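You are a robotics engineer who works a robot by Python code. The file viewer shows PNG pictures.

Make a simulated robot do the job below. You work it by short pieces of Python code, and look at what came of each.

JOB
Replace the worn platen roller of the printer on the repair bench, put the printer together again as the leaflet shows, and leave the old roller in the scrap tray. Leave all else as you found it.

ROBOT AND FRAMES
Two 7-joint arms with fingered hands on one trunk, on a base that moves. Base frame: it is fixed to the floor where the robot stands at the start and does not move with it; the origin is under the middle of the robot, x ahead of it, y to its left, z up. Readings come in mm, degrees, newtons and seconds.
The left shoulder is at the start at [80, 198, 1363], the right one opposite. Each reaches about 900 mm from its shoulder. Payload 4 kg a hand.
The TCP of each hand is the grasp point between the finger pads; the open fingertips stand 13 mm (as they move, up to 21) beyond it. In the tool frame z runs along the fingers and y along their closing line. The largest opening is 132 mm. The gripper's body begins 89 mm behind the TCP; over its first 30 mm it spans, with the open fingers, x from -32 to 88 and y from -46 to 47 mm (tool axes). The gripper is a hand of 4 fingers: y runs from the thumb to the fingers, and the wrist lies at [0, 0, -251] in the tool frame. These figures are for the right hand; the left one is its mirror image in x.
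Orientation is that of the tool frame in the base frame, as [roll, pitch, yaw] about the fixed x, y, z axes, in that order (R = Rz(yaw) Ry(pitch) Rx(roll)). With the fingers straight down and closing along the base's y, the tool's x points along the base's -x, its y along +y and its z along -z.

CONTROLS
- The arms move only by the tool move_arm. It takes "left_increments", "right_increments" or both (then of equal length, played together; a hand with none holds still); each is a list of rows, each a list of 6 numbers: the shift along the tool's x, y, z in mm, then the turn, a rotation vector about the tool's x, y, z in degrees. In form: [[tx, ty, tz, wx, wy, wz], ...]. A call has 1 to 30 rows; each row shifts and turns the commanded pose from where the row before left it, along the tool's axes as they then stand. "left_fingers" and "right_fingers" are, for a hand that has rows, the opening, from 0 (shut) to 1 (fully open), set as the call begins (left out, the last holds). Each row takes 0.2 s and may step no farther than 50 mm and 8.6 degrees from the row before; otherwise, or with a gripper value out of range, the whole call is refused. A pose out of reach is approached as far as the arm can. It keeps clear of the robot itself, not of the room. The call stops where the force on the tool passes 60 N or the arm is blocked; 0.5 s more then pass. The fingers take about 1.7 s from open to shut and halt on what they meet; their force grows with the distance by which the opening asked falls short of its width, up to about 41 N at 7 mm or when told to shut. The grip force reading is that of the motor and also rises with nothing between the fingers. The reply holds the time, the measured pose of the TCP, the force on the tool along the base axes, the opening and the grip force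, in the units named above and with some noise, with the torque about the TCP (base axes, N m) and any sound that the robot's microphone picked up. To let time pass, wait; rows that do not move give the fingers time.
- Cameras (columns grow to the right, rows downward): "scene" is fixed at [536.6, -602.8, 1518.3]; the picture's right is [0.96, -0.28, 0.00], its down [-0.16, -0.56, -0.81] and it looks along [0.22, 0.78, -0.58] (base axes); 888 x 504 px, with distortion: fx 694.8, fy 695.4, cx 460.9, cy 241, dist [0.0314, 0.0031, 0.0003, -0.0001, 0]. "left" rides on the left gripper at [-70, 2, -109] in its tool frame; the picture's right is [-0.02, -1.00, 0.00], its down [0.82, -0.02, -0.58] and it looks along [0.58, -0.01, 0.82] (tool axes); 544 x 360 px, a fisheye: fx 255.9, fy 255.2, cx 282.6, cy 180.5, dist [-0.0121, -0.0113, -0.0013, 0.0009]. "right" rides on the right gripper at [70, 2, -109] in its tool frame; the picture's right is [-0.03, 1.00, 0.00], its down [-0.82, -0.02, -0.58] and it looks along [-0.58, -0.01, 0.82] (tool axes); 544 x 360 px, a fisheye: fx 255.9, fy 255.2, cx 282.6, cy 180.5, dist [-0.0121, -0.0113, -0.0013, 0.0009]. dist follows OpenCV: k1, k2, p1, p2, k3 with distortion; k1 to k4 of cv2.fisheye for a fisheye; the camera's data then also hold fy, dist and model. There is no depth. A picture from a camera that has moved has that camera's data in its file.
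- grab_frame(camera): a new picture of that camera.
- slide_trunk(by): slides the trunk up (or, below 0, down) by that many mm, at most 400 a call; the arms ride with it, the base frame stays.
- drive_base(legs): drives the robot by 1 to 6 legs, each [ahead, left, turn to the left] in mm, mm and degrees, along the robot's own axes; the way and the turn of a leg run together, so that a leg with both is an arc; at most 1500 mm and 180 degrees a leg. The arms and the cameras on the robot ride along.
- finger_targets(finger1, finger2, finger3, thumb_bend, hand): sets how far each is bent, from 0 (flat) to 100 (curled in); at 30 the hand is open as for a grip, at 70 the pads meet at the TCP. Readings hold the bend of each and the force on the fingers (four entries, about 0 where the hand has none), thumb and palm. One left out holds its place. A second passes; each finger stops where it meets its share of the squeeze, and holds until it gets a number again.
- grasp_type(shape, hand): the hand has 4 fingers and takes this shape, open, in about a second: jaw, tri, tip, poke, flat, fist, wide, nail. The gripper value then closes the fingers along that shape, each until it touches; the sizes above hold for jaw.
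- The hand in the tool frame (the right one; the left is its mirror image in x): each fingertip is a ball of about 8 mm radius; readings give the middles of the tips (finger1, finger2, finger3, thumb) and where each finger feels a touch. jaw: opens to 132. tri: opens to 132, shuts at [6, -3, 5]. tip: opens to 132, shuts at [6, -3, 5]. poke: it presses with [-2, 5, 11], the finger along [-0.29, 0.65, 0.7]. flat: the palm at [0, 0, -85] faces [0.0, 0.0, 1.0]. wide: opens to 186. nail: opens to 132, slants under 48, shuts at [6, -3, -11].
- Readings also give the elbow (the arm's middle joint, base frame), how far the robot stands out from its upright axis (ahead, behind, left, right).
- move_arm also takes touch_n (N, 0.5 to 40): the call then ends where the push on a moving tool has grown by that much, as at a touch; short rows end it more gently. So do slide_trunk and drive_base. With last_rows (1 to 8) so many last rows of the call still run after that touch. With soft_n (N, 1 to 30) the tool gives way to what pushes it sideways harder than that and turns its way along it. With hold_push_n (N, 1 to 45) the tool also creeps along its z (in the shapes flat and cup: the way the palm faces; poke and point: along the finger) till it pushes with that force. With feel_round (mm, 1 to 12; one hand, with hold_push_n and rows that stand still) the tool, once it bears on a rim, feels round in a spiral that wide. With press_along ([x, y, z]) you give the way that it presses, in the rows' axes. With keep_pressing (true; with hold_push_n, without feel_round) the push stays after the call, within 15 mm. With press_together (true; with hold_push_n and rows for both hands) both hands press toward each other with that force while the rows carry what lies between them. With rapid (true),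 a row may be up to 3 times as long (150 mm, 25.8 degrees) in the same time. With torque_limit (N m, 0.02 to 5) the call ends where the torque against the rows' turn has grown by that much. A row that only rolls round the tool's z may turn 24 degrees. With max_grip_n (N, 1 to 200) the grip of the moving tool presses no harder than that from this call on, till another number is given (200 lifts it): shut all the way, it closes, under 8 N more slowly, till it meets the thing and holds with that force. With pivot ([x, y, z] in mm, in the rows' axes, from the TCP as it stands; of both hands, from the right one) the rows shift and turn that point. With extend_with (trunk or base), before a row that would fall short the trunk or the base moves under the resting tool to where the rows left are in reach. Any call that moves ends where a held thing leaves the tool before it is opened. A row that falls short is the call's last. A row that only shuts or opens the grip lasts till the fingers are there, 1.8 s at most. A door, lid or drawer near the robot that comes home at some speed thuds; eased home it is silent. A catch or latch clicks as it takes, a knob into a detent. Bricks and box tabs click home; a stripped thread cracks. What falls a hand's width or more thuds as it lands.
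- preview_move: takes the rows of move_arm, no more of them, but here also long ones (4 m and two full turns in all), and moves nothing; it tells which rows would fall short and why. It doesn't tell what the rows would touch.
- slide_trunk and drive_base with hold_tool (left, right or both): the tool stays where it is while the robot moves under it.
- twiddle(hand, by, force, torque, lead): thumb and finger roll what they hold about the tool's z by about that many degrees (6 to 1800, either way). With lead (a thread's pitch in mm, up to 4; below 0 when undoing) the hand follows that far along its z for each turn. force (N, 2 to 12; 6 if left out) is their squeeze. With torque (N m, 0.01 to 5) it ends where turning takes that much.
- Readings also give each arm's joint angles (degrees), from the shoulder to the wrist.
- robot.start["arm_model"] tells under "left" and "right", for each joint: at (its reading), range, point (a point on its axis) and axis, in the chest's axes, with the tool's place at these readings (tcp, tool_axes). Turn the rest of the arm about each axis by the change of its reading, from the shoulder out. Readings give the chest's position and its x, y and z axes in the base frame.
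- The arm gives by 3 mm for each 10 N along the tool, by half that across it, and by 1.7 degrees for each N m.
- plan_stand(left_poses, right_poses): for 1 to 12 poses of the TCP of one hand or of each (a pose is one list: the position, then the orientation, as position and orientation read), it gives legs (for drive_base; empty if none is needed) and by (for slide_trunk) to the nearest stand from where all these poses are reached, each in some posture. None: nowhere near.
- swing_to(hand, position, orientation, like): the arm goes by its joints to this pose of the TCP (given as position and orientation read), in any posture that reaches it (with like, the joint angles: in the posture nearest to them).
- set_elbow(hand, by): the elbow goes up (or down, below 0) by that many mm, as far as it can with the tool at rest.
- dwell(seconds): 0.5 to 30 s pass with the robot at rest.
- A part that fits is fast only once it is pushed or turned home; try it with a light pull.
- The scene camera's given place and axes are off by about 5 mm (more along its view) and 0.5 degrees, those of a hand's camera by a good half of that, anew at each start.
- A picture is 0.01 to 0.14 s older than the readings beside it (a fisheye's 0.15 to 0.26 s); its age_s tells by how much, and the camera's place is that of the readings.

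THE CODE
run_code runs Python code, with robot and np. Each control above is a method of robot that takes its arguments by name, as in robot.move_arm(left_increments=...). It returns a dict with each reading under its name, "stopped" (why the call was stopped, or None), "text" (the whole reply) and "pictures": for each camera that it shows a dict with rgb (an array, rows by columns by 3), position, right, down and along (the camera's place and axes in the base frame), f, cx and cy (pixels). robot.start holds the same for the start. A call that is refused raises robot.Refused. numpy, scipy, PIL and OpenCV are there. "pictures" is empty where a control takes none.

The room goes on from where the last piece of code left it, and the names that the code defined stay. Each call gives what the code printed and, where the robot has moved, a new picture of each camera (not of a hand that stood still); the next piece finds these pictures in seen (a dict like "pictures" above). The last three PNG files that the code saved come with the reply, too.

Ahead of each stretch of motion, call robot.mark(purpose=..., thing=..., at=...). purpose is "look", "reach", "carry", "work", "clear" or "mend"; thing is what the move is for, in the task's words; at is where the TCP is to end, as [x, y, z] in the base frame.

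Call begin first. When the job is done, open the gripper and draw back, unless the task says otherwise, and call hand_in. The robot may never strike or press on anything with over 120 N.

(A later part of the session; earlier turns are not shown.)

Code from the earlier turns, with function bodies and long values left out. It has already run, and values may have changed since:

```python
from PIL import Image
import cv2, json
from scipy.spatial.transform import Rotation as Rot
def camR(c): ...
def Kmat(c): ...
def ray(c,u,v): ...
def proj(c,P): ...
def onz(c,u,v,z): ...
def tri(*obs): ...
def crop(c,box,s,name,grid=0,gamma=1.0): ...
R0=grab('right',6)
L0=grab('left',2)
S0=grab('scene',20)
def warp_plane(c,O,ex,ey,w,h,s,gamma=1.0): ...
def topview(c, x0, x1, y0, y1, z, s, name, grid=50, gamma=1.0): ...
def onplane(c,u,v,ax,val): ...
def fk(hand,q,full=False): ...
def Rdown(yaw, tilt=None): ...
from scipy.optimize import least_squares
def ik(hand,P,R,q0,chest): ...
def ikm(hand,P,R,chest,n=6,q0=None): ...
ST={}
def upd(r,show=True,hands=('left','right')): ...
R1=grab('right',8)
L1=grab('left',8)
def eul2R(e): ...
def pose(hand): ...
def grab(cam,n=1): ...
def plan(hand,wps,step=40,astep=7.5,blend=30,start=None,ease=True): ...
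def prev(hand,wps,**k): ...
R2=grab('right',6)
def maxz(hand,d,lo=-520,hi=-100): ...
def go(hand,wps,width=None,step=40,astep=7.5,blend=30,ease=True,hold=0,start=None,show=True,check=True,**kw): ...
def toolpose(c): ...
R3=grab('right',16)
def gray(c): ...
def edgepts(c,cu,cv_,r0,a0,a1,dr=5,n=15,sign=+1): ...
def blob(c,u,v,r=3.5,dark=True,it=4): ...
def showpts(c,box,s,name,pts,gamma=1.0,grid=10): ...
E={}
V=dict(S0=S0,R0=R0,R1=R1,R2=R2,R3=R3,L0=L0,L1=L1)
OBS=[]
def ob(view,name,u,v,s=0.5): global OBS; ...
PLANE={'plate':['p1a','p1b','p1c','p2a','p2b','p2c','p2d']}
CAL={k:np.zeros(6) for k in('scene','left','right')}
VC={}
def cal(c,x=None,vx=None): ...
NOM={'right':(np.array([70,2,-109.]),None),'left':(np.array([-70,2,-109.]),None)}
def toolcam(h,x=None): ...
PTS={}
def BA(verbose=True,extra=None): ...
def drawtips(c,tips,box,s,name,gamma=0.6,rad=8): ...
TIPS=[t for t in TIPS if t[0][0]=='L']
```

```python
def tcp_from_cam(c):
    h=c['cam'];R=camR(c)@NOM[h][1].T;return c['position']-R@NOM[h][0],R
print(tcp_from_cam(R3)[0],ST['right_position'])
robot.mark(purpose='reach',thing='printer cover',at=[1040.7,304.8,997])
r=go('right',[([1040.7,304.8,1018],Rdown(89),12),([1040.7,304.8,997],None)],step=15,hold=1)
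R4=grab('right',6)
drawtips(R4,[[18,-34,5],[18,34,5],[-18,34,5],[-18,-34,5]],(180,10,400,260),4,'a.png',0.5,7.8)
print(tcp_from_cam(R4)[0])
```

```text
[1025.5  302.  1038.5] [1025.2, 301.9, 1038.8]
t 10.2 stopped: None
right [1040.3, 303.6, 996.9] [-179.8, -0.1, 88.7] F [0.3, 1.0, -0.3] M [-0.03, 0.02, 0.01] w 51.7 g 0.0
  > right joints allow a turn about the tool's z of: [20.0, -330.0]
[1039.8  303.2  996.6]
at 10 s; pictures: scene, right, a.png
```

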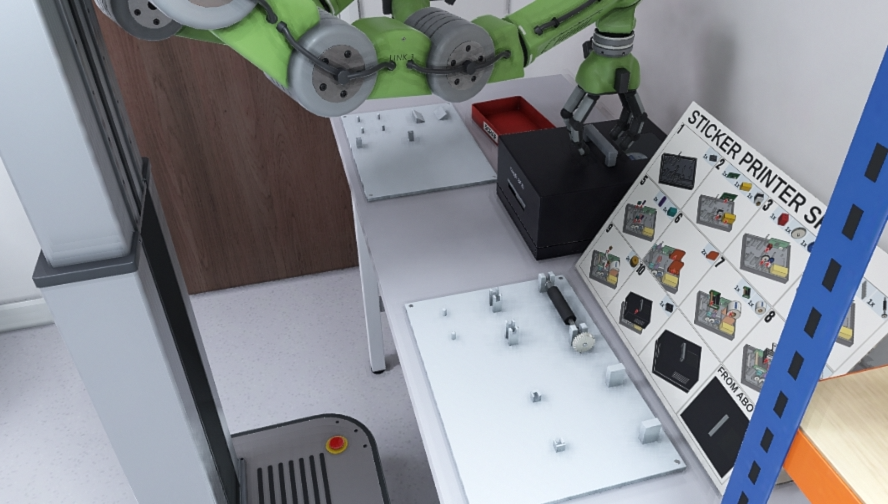

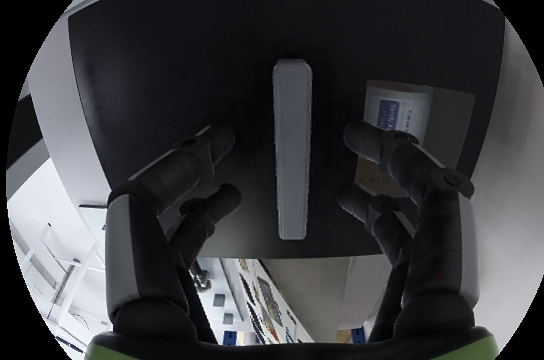

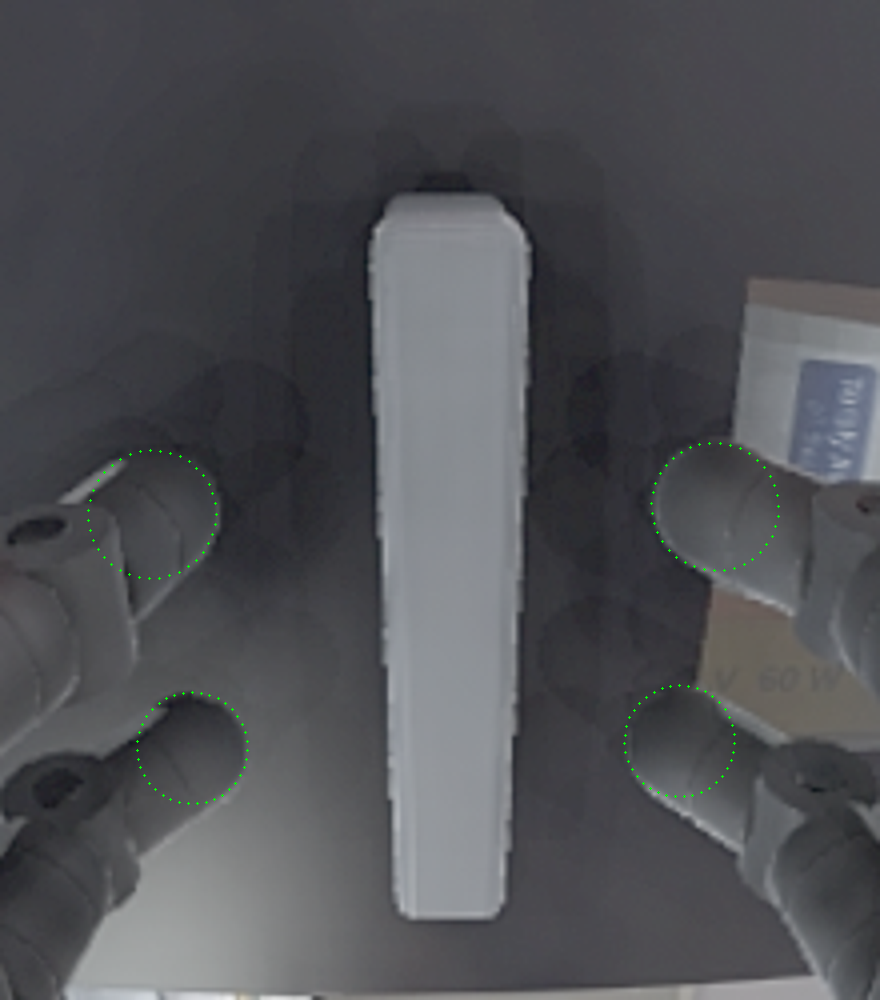

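```python
V['R4']=R4
ob('R4','h1',278.5,239,1);ob('R4','h2',306,239,1);ob('R4','h3',272.5,67,2);ob('R4','h4',312.3,67,2)
ob('R4','prBLt',505,12,1.5);ob('R4','prFLt',69,15,1.5)
c3=cal(R3);c4=cal(R4)
print(tri((c3,308.3,196.8),(c4,292.3,239)))
def move(hand,d=(0,0,0),rot=None,n=1,width=None,hold=0,show=True,**kw):
    """relative move by d in base axes, in n equal rows"""
    P,R=pose(hand);t=R.T@np.array(d,float)/n
    w=np.zeros(3) if rot is None else R.T@np.array(rot,float)/n
    rows=[];Rc=np.eye(3)
    for i in range(n):
        rows.append(np.r_[Rc.T@t,w].round(4).tolist());Rc=Rc@Rot.from_rotvec(np.radians(w)).as_matrix()
    rows+=[[0]*6]*hold
    a={hand+'_increments':rows}
    if width is not None: a[hand+'_fingers']=float(np.clip(width/132.,0,1))
    return upd(robot.move_arm(**a,**kw),show,(hand,))
r=move('right',(1.3,0.8,0),width=0,hold=5)
print(r['text'])
```

```text
(array([1040.5,  250.1,  991.8]), [0.2, 0.2])
t 11.9 stopped: None
right [1040.5, 306.0, 997.9] [-179.9, 0.0, 88.8] F [1.0, 0.5, 0.4] M [0.0, 0.0, -0.01] w 10.5 g 5.8
  > right joints allow a turn about the tool's z of: [20.0, -330.0]
clock: 11.9
left_position: [806.8, 630.6, 1024.1]
left_orientation: [180.0, 0.0, -179.9]
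left_wrist_force: [-1.1, 0.2, 0.5]
left_mean force: [0.11, 0.03, -0.11]
left_moment: [0.03, -0.01, -0.03]
left_width: 132.3
left_grip_force: 0.0
left_shape: jaw
left_bend: [30.0, 30.0, 30.0, 30.0]
left_finger forces: [0.0, 0.0, 0.0, 0.1, 0.0, 0.0]
left_fingertips: [[-17.8, 74.2, 5.0], [18.0, 74.0, 5.1], [18.5, -73.3, 5.3], [-18.7, -74.4, 5.8]]
left_joint angles: [22.1, -38.5, 93.7, 61.7, 69.8, -159.2, 137.7]
left_elbow: [538.8, 522.8, 1171.9]
right_position: [1040.5, 306.0, 997.9]
right_orientation: [-179.9, 0.0, 88.8]
right_wrist_force: [1.0, 0.5, 0.4]
right_mean force: [-0.04, 0.13, 0.06]
right_moment: [0.0, 0.0, -0.01]
right_width: 10.5
right_grip_force: 5.8
right_shape: jaw
right_bend: [65.0, 65.0, 66.0, 67.0]
right_finger forces: [1.0, 1.0, 0.9, 0.0, 0.9, 0.0]
right_fingertips: [[18.6, 15.5, 6.6], [-18.3, 15.1, 6.4], [-17.8, -14.8, 5.4], [17.9, -13.6, 5.9]]
right_touch: [[17.8, 9.4, 6.0], [-17.8, 8.8, 5.8], [-17.6, -6.8, 5.4], [18.4, -6.3, 5.7]]
right_joint angles: [-19.9, 42.3, 24.8, 36.9, 132.6, 130.8, 153.5]
right_elbow: [749.7, 200.2, 1211.0]
right joints allow a turn about the tool's z of: [20.0, -330.0]
trunk travel left (down, up): [-778.0, 62.0]
robot x, y, heading: [406.1, 300.9, 0.2]
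stands out: [691.0, 275.0, 411.0, 283.0]
chest position: [410.1, 303.4, 1367.8]
chest axes: [[1.0, 0.0, -0.0023], [0.0, 1.0, -0.0009], [0.0023, 0.0009, 1.0]]
at 12 s; pictures: scene, right
```

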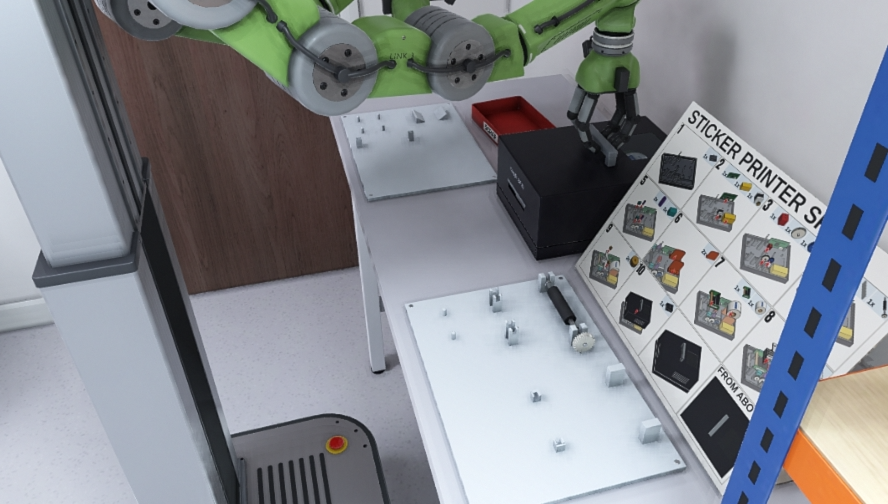

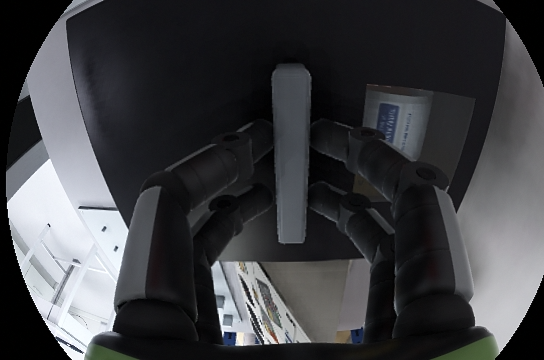

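```python
def fing(h): print({k:ST[h+'_'+k] for k in('width','grip_force','bend','finger forces','fingertips','touch','mean force') if h+'_'+k in ST})
r=upd(robot.dwell(seconds=0.8),True,('right',));fing('right')
```

```text
t 12.7 stopped: None
right [1041.0, 305.4, 995.1] [-179.9, 0.0, 88.9] F [-2.1, -0.7, -0.2] M [0.05, -0.01, 0.09] w 11.5 g 40.6
{'width': 11.5, 'grip_force': 40.6, 'bend': [67.0, 67.0, 69.0, 67.0], 'finger forces': [37.0, 36.5, 34.9, 0.0, 40.7, 0.0], 'fingertips': [[18.3, 14.0, 4.2], [-17.6, 13.4, 4.3], [-18.7, -10.7, 4.3], [18.2, -11.2, 4.3]], 'touch': [[18.3, 8.2, 4.2], [-18.1, 9.8, 4.0], [-18.0, -6.7, 3.8], [18.4, -7.3, 4.2]], 'mean force': [-1.19, -0.09, -0.17]}
at 13 s; pictures: scene
```

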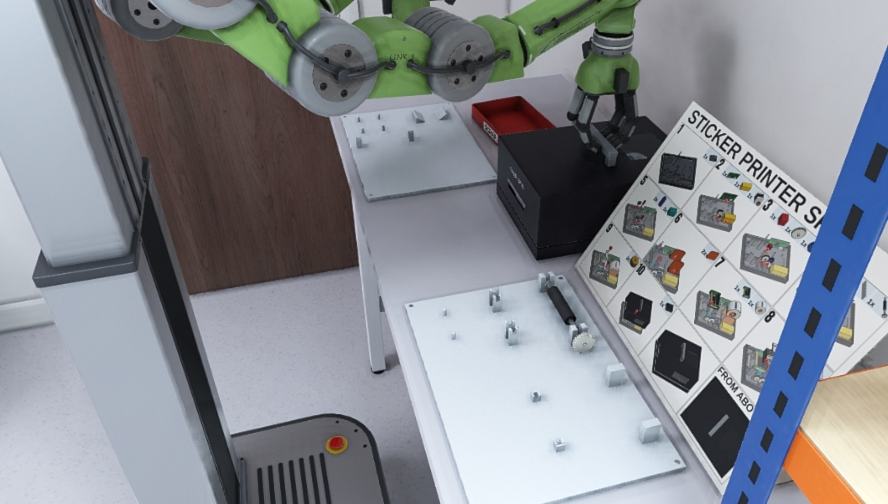

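```python
R5=grab('right',6);V['R5']=R5
COV_HOME=tcp_from_cam(R5);print(COV_HOME[0],Rot.from_matrix(COV_HOME[1]).as_euler('xyz',degrees=True))
robot.mark(purpose='carry',thing='printer cover',at=[765,305,975])
P,R=pose('right')
rows=[np.r_[R.T@np.array([0,0,d]),0,0,0].tolist() for d in (2,4,6,8,10,10)]
r=upd(robot.move_arm(right_increments=rows,touch_n=20),True,('right',));fing('right')
```

```text
[1040.7  305.2  996.7] [-179.8   -0.1   88.9]
t 14.9 stopped: None
right [1041.7, 305.2, 1037.5] [180.0, 0.1, 89.0] F [-0.3, -0.2, -5.2] M [0.01, 0.0, 0.01] w 11.5 g 40.9
  > right joints allow a turn about the tool's z of: [30.0, -330.0]
  > heard: pop
{'width': 11.5, 'grip_force': 40.9, 'bend': [67.0, 67.0, 69.0, 67.0], 'finger forces': [38.0, 36.6, 35.4, 0.1, 39.3, 0.0], 'fingertips': [[18.3, 14.0, 4.2], [-17.6, 13.4, 4.3], [-18.7, -10.7, 4.3], [18.2, -11.2, 4.3]], 'touch': [[17.9, 9.4, 4.3], [-17.6, 9.1, 3.9], [-18.3, -7.3, 3.6], [18.1, -7.4, 3.3]], 'mean force': [-1.19, -0.09, -0.17]}
at 15 s; pictures: scene, right
```

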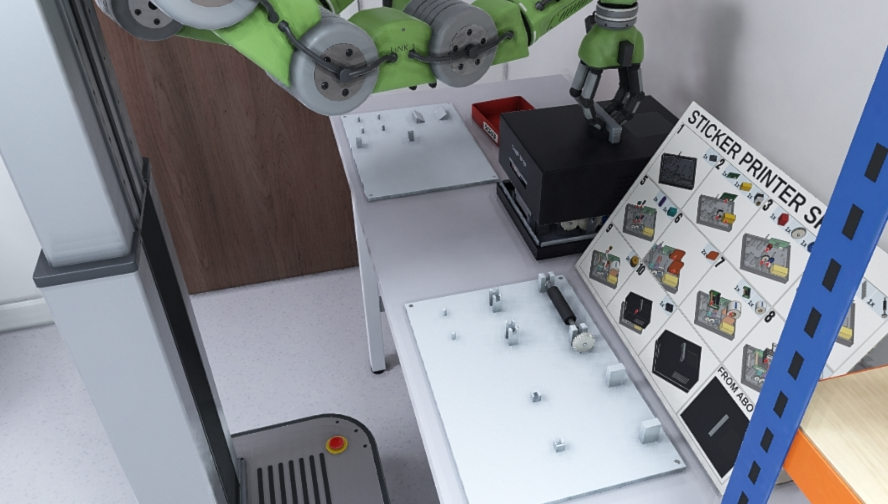

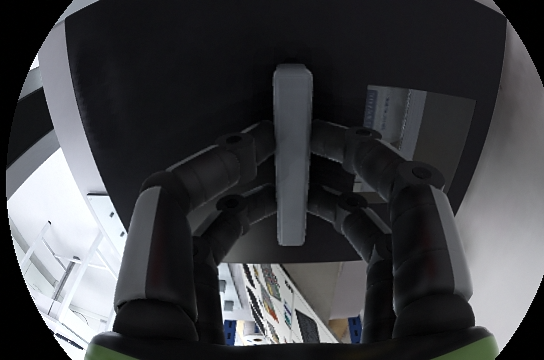

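```python
r=upd(robot.slide_trunk(by=61),True,('right',))
print(ST['trunk travel left (down, up)'])
S1=grab('scene',8)
crop(S1,(480,60,720,280),6,'a.png',10,0.6)
wps=[([890,305,1099],Rdown(89),40),([763,306,1090],Rdown(179),25),([763,306,990],None)]
prev('right',wps)
```

```text
t 16.2 stopped: None
right [1042.0, 306.3, 1097.9] [-179.9, 0.1, 89.0] F [-0.2, -1.2, -4.7] M [0.02, 0.0, 0.03] w 11.5 g 40.5
[-839.0, 1.0]
21 every row is in reach
right fingertips at the last pose, as now bent (base frame): [[745.0, 320.0, 985.0], [781.0, 318.0, 985.0], [780.0, 294.0, 985.0], [744.0, 295.0, 985.0]]
at 16 s; pictures: scene, right, left, a.png
```

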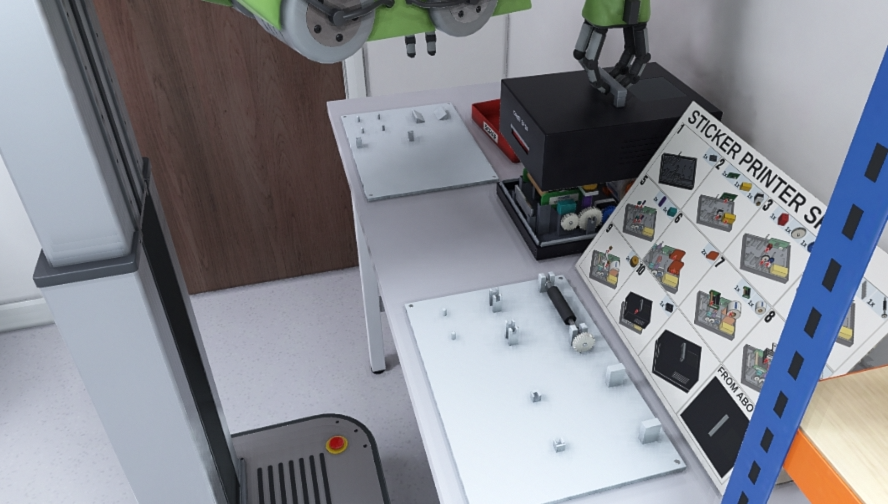

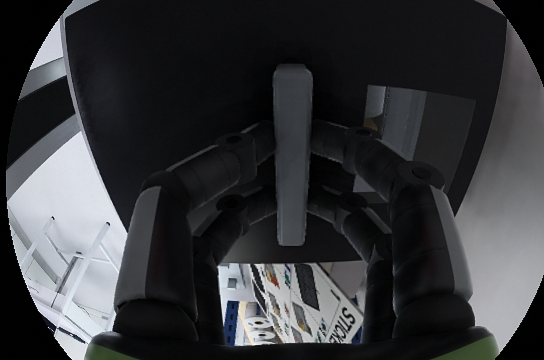

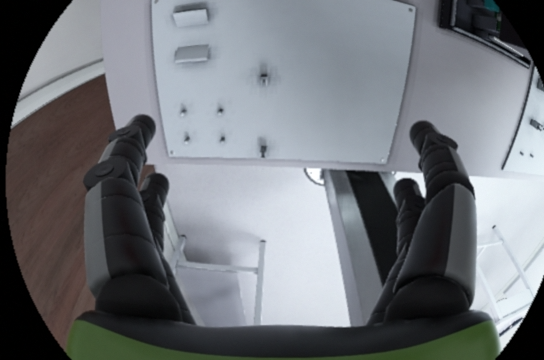

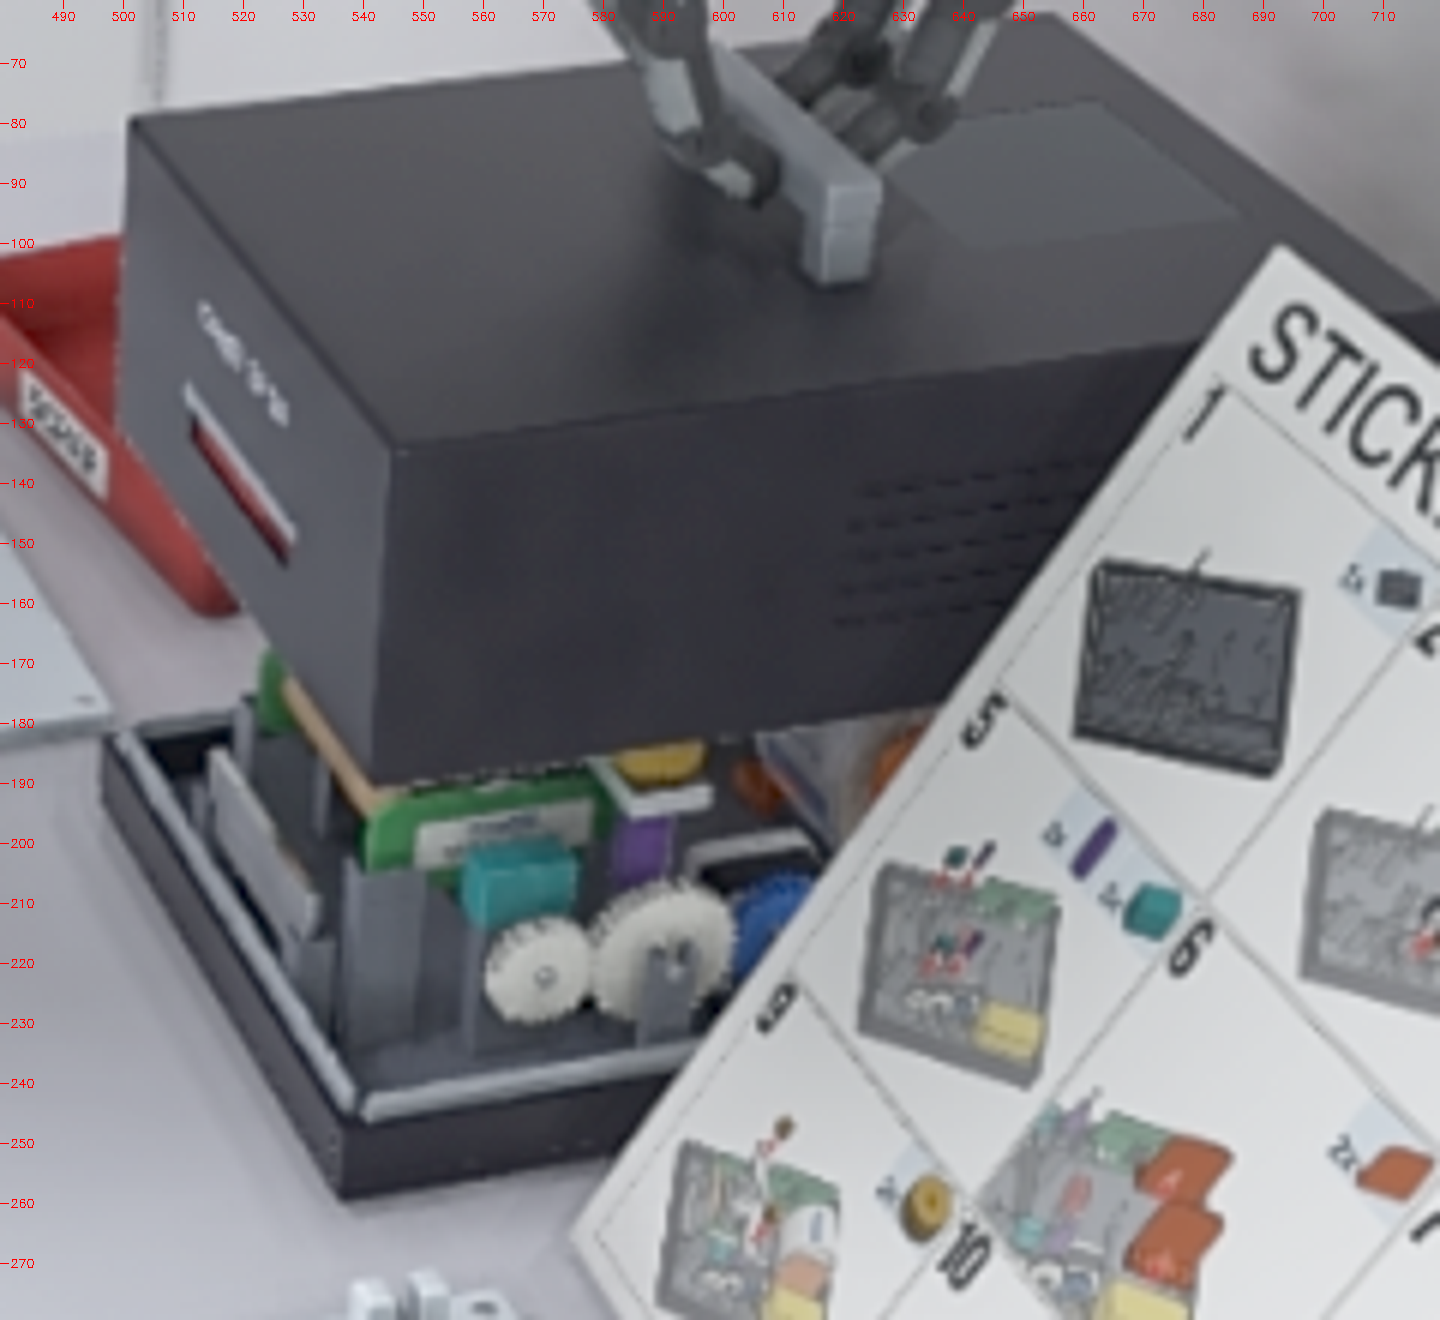

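```python
L2=grab('left',8);V['L2']=L2
wps=[([890,305,1101],Rdown(89),40),([763,306,1093],Rdown(179),20),([763,306,990],None)]
r=go('right',wps,step=32,astep=7)
R6=grab('right',8);V['R6']=R6
crop(R6,(0,0,544,360),2.8,'a.png',20,0.6)
```

```text
t 21.3 stopped: None
right [760.7, 304.9, 988.7] [-179.8, 0.0, 178.9] F [-0.2, -0.7, -4.9] M [-0.01, -0.02, -0.01] w 11.5 g 40.7
  > right joints allow a turn about the tool's z of: [110.0, -250.0]
at 21 s; pictures: scene, right, a.png
```

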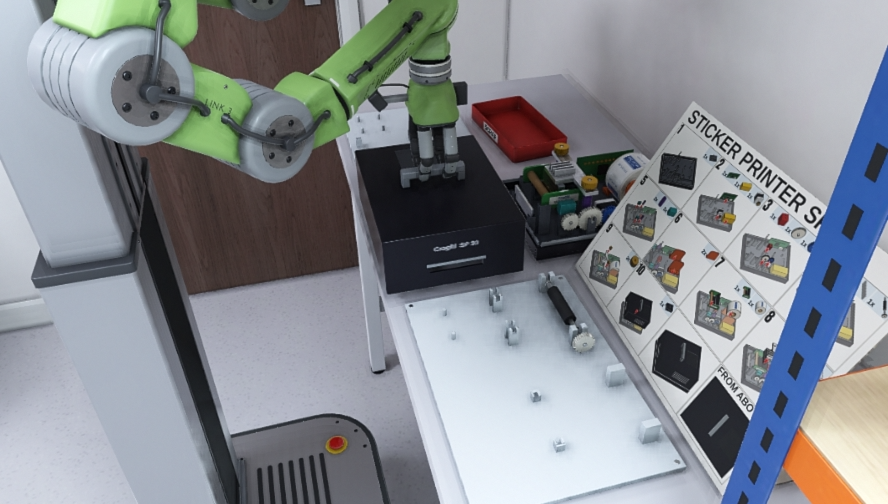

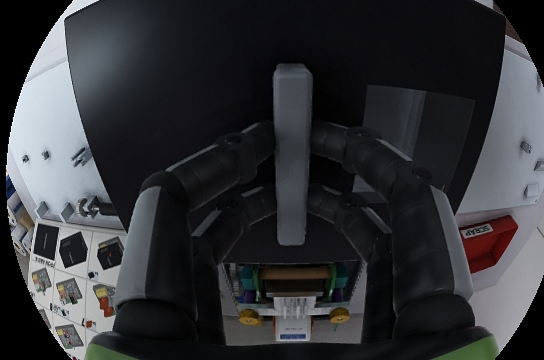

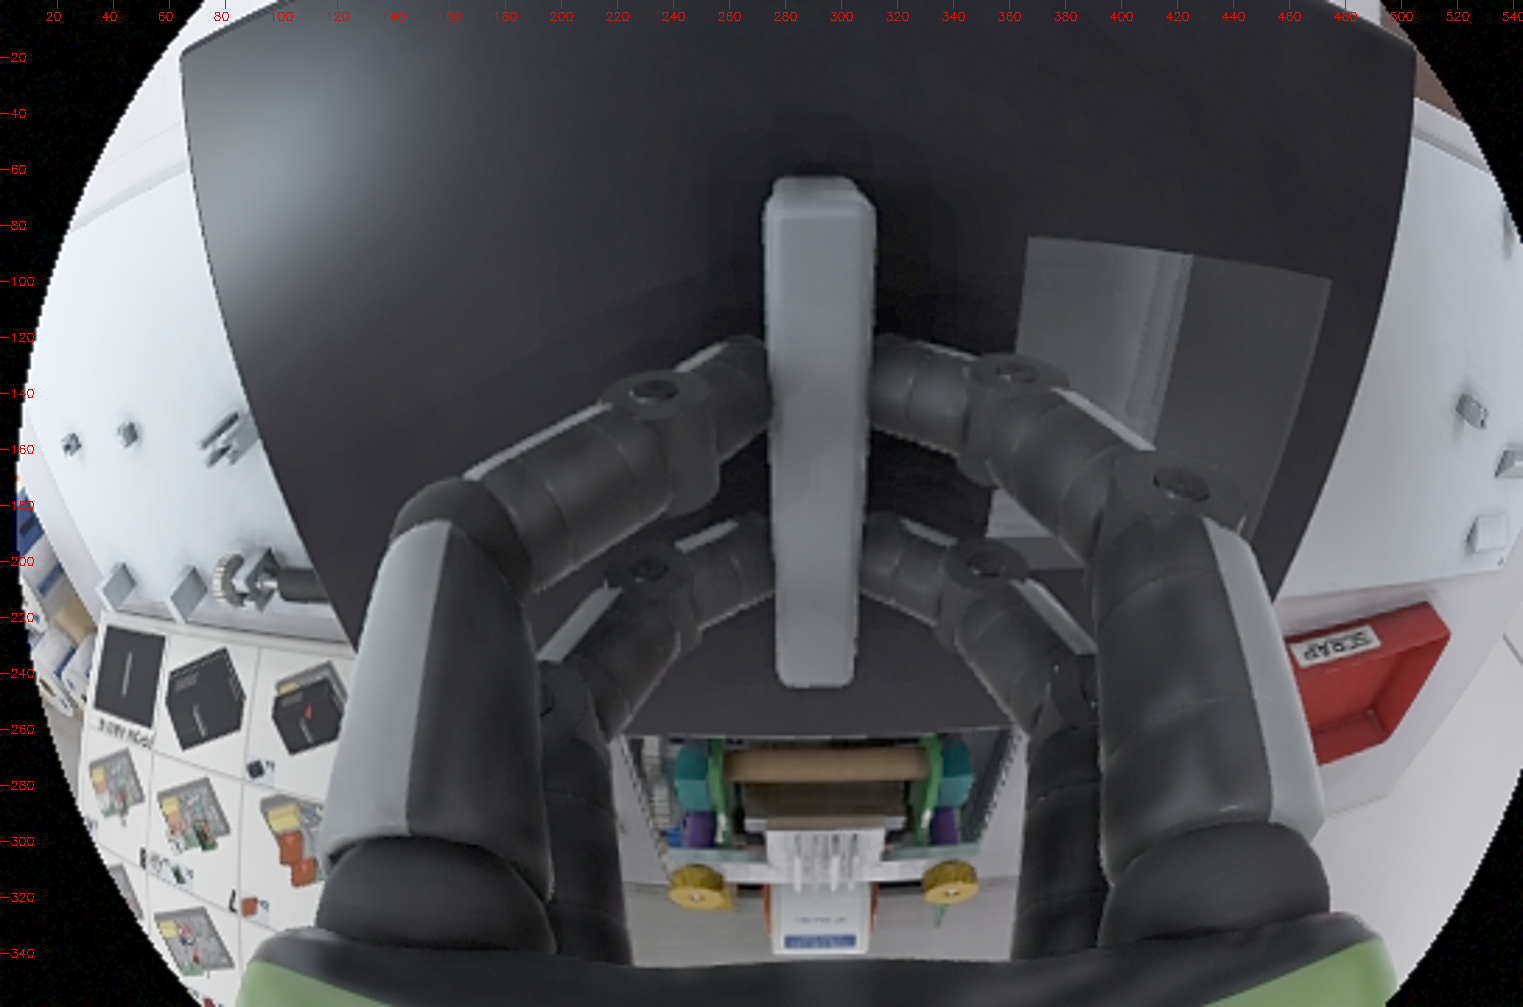

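```python
P,R=pose('right')
rows=[np.r_[R.T@np.array(d),0,0,0].tolist() for d in ([1.5,0.6,-5],[0.5,0.4,-5],[0,0,-3],[0,0,-2],[0,0,-2],[0,0,-2],[0,0,-2],[0,0,-2],[0,0,-2])]
r=upd(robot.move_arm(right_increments=rows,touch_n=4),True,('right',));fing('right')
R7=grab('right',4);print(tcp_from_cam(R7)[0])
S2=grab('scene',12)
crop(S2,(490,120,660,270),8,'a.png',10,0.7)
crop(S2,(340,120,560,320),6,'b.png',10,0.7)
```

```text
t 23.8 stopped: stopped in row 9 (right hand): the force on the tool changed by as much as was asked; the commanded pose now lies on the row's line, as far along as the tool got
right [764.0, 306.6, 968.7] [-179.9, -0.1, 178.9] F [-0.1, -0.4, -4.1] M [0.04, 0.08, -0.02] w 11.6 g 40.8
  > right joints allow a turn about the tool's z of: [120.0, -260.0]
  > stopped in row 9 (right hand): the force on the tool changed by as much as was asked; the commanded pose now lies on the row's line, as far along as the tool got
{'width': 11.6, 'grip_force': 40.8, 'bend': [67.0, 67.0, 69.0, 67.0], 'finger forces': [38.0, 36.6, 36.5, 0.1, 38.3, 0.1], 'fingertips': [[18.3, 14.0, 4.2], [-17.6, 13.4, 4.3], [-18.7, -10.7, 4.3], [19.9, -11.4, 3.9]], 'touch': [[18.1, 8.7, 4.9], [-18.0, 8.8, 3.9], [-18.4, -6.8, 4.1], [19.0, -7.0, 3.7]], 'mean force': [-1.19, -0.09, -0.17]}
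[764.  306.9 968.1]
at 24 s; pictures: scene, right, a.png, b.png
```

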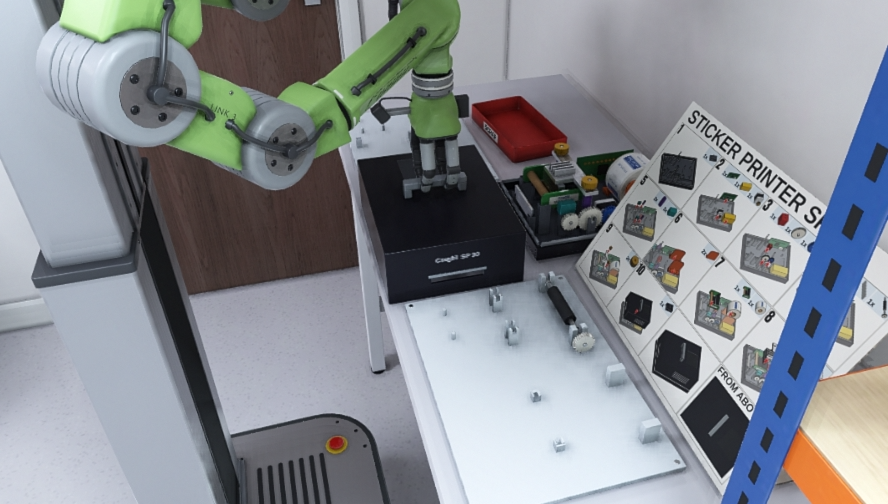

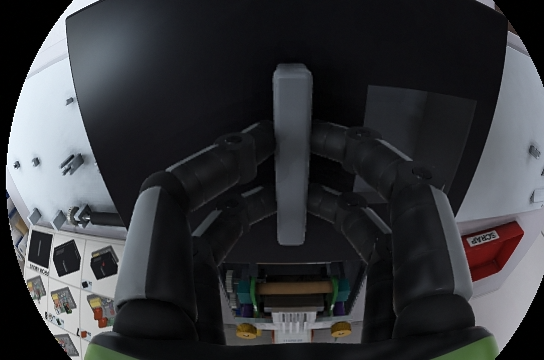

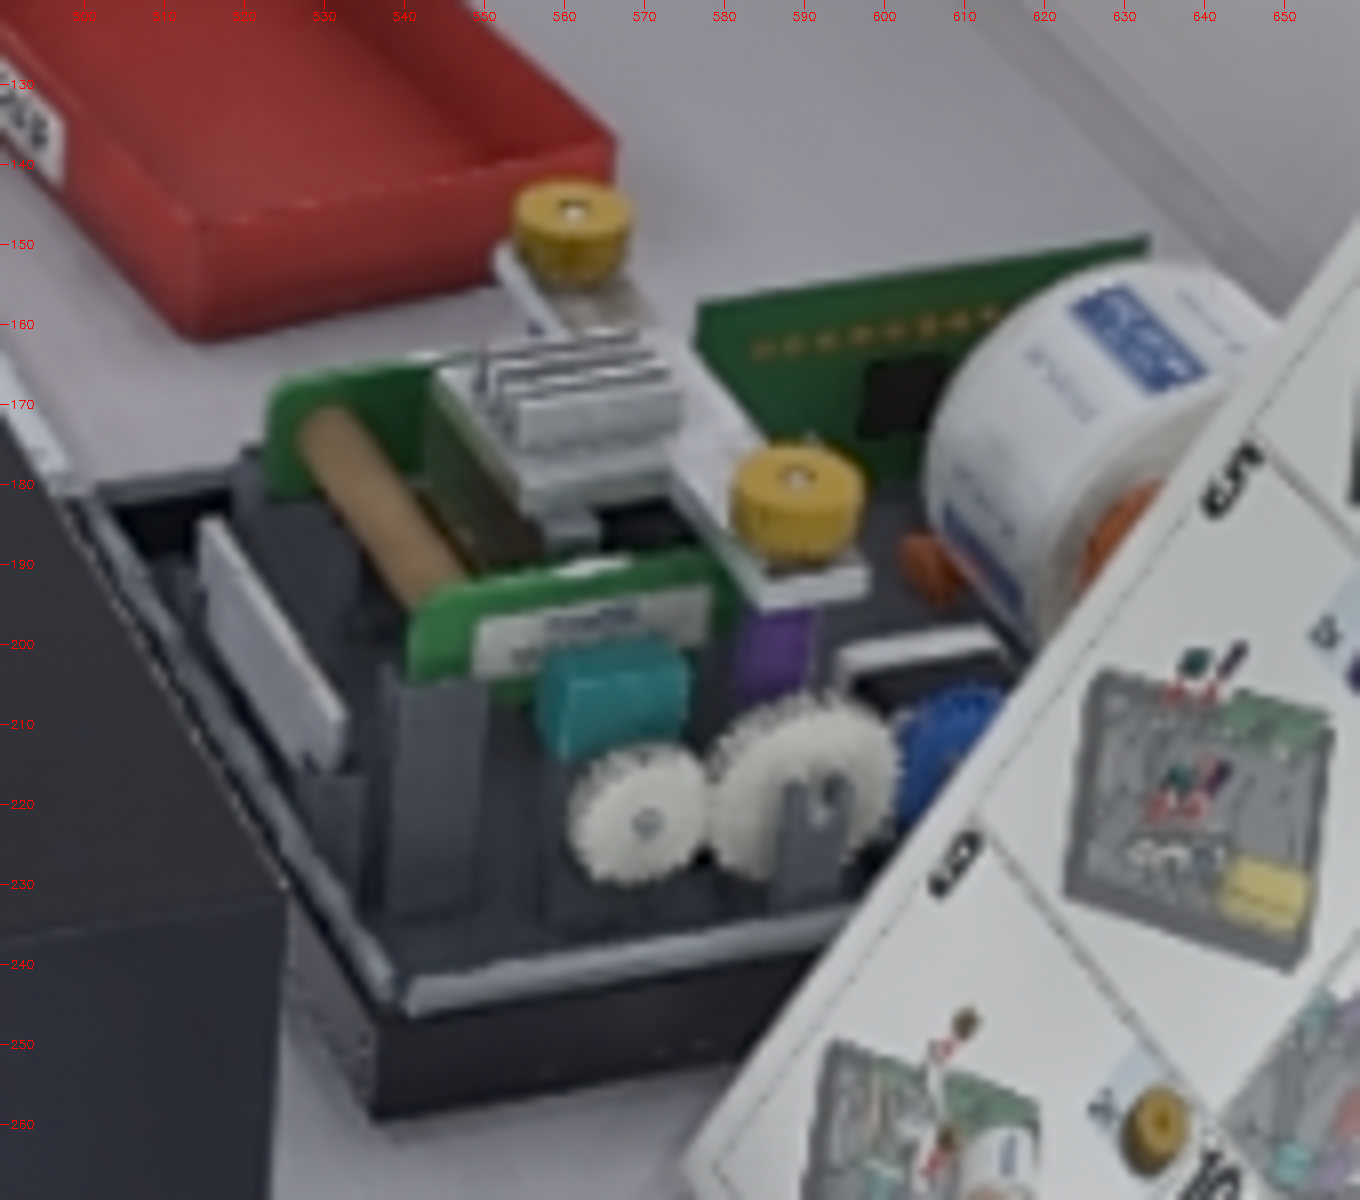

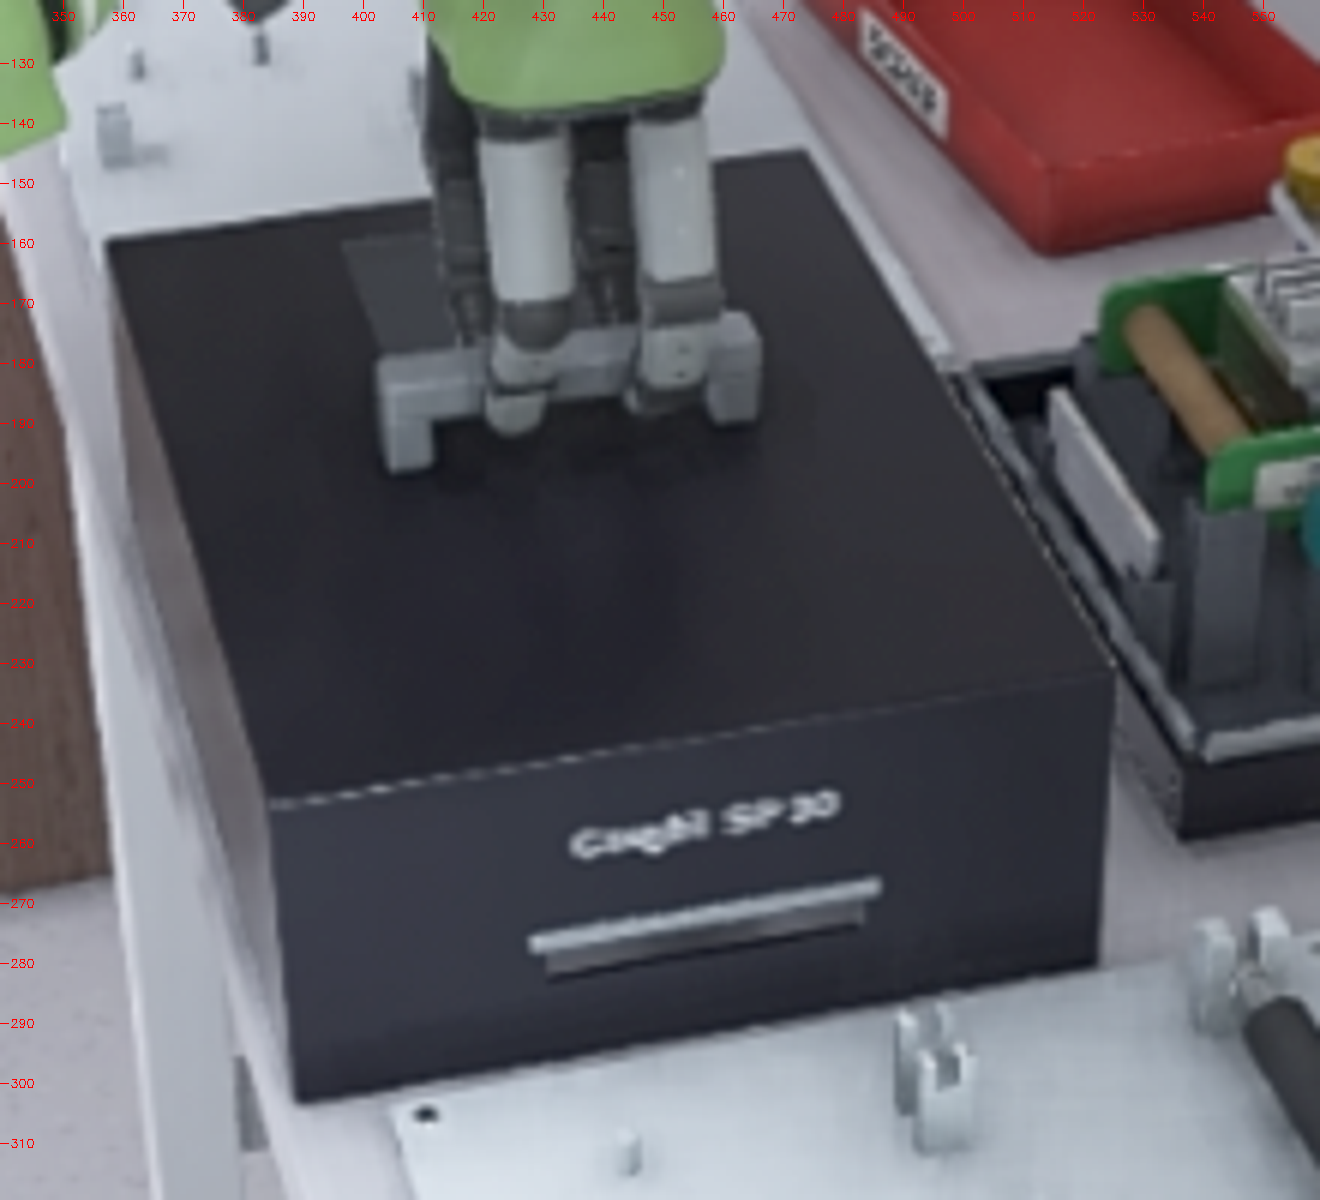

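```python
r=move('right',(0,0,-1.5),hold=2);print(ST['right_mean force'])
R7=grab('right',6);V['R7']=R7;COV_PARK=tcp_from_cam(R7);print(COV_PARK[0])
if ST['right_mean force'][2]>-2.0:
    robot.mark(purpose='clear',thing='printer cover',at=[790,300,1030])
    r=move('right',(0,0,0),width=48,hold=4);fing('right')
    R8=grab('right',6);V['R8']=R8;print(tcp_from_cam(R8)[0])
    crop(R8,(180,30,400,350),3,'a.png',20,0.6)
```

```text
t 24.4 stopped: None
right [763.9, 306.5, 968.6] [-180.0, 0.0, 178.9] F [0.4, -0.1, 0.1] M [0.03, 0.08, -0.03] w 11.6 g 41.4
  > right joints allow a turn about the tool's z of: [120.0, -260.0]
[0.21, -0.3, -0.14]
[763.9 306.8 967.9]
t 27.2 stopped: None
right [764.1, 306.9, 968.5] [-179.9, 0.0, 178.9] F [1.0, -0.6, 0.5] M [-0.01, -0.01, -0.03] w 48.5 g 0.1
  > right joints allow a turn about the tool's z of: [110.0, -260.0]
{'width': 48.5, 'grip_force': 0.1, 'bend': [55.0, 56.0, 56.0, 55.0], 'finger forces': [0.1, 0.0, 0.0, 0.0, 0.0, 0.0], 'fingertips': [[18.5, 31.6, 4.9], [-17.9, 32.6, 5.2], [-18.5, -32.5, 5.9], [19.2, -32.4, 5.1]], 'touch': [[18.4, 9.4, 4.5], [-18.0, 8.8, 3.3], [-18.2, -6.7, 4.5], [18.5, -6.9, 3.9]], 'mean force': [-0.17, -0.12, 0.09]}
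[764.2 307.  967.2]
at 27 s; pictures: scene, right, a.png
```

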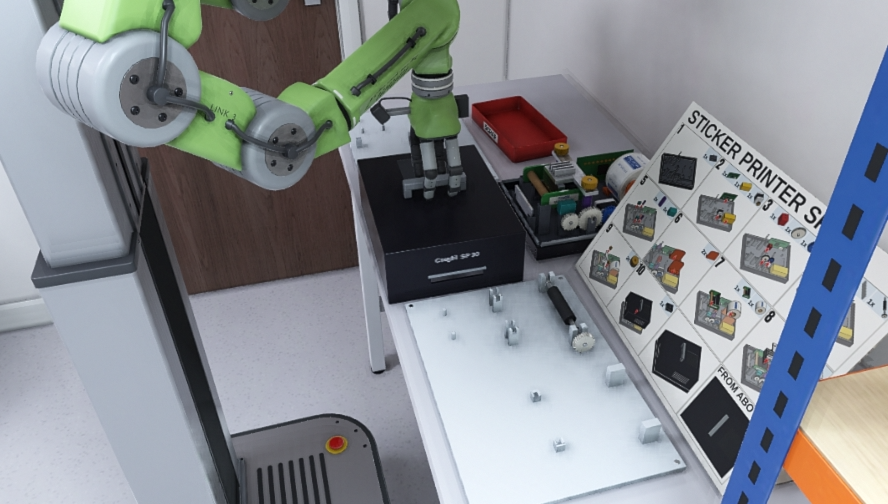

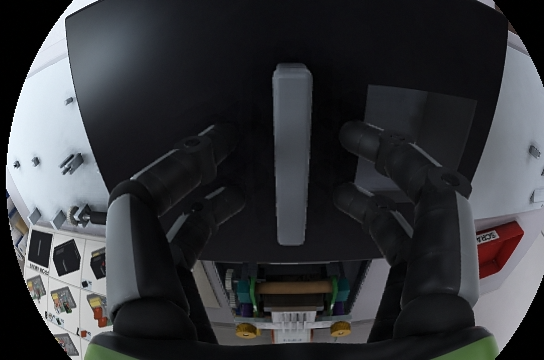

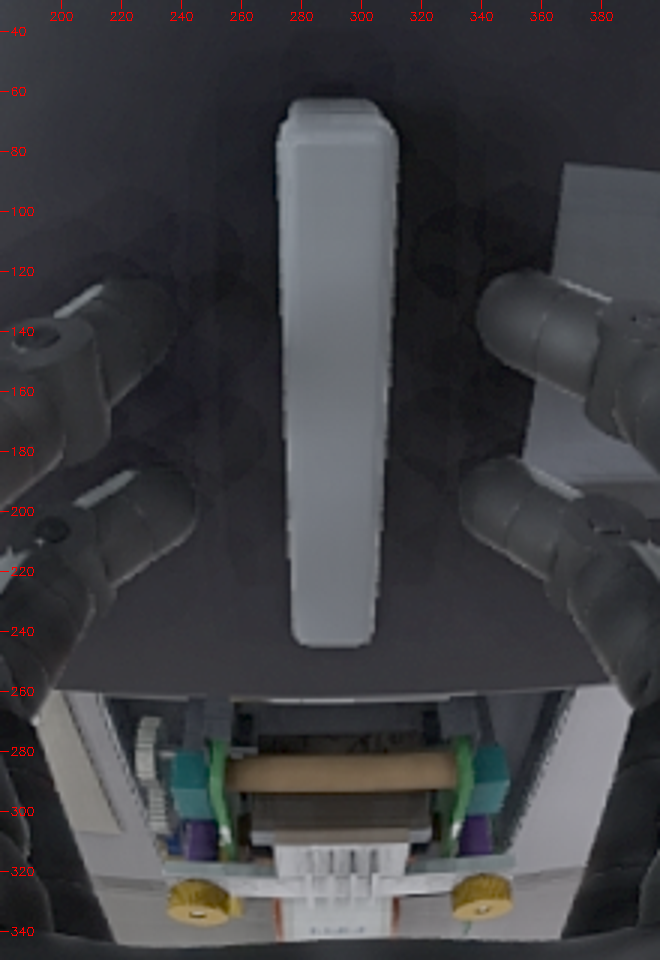

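```python
V['S2']=S2
crop(R6,(220,255,370,345),9,'a.png',10,0.7)
c6=cal(R6);cs=cal(S2)
print(tri((cs,589.3,179.5),(c6,249,319.5)),tri((cs,561.3,146),(c6,339.3,318)))
crop(L2,(400,0,544,180),7,'b.png',10,0.7)
crop(L2,(140,0,420,180),5,'c.png',10,1)
```

```text
(array([1000.8,  248.5,  959.2]), [0.6, 0.6]) (array([1001.9,  363.5,  959.6]), [0.7, 0.7])
at 27 s; pictures: a.png, b.png, c.png
```

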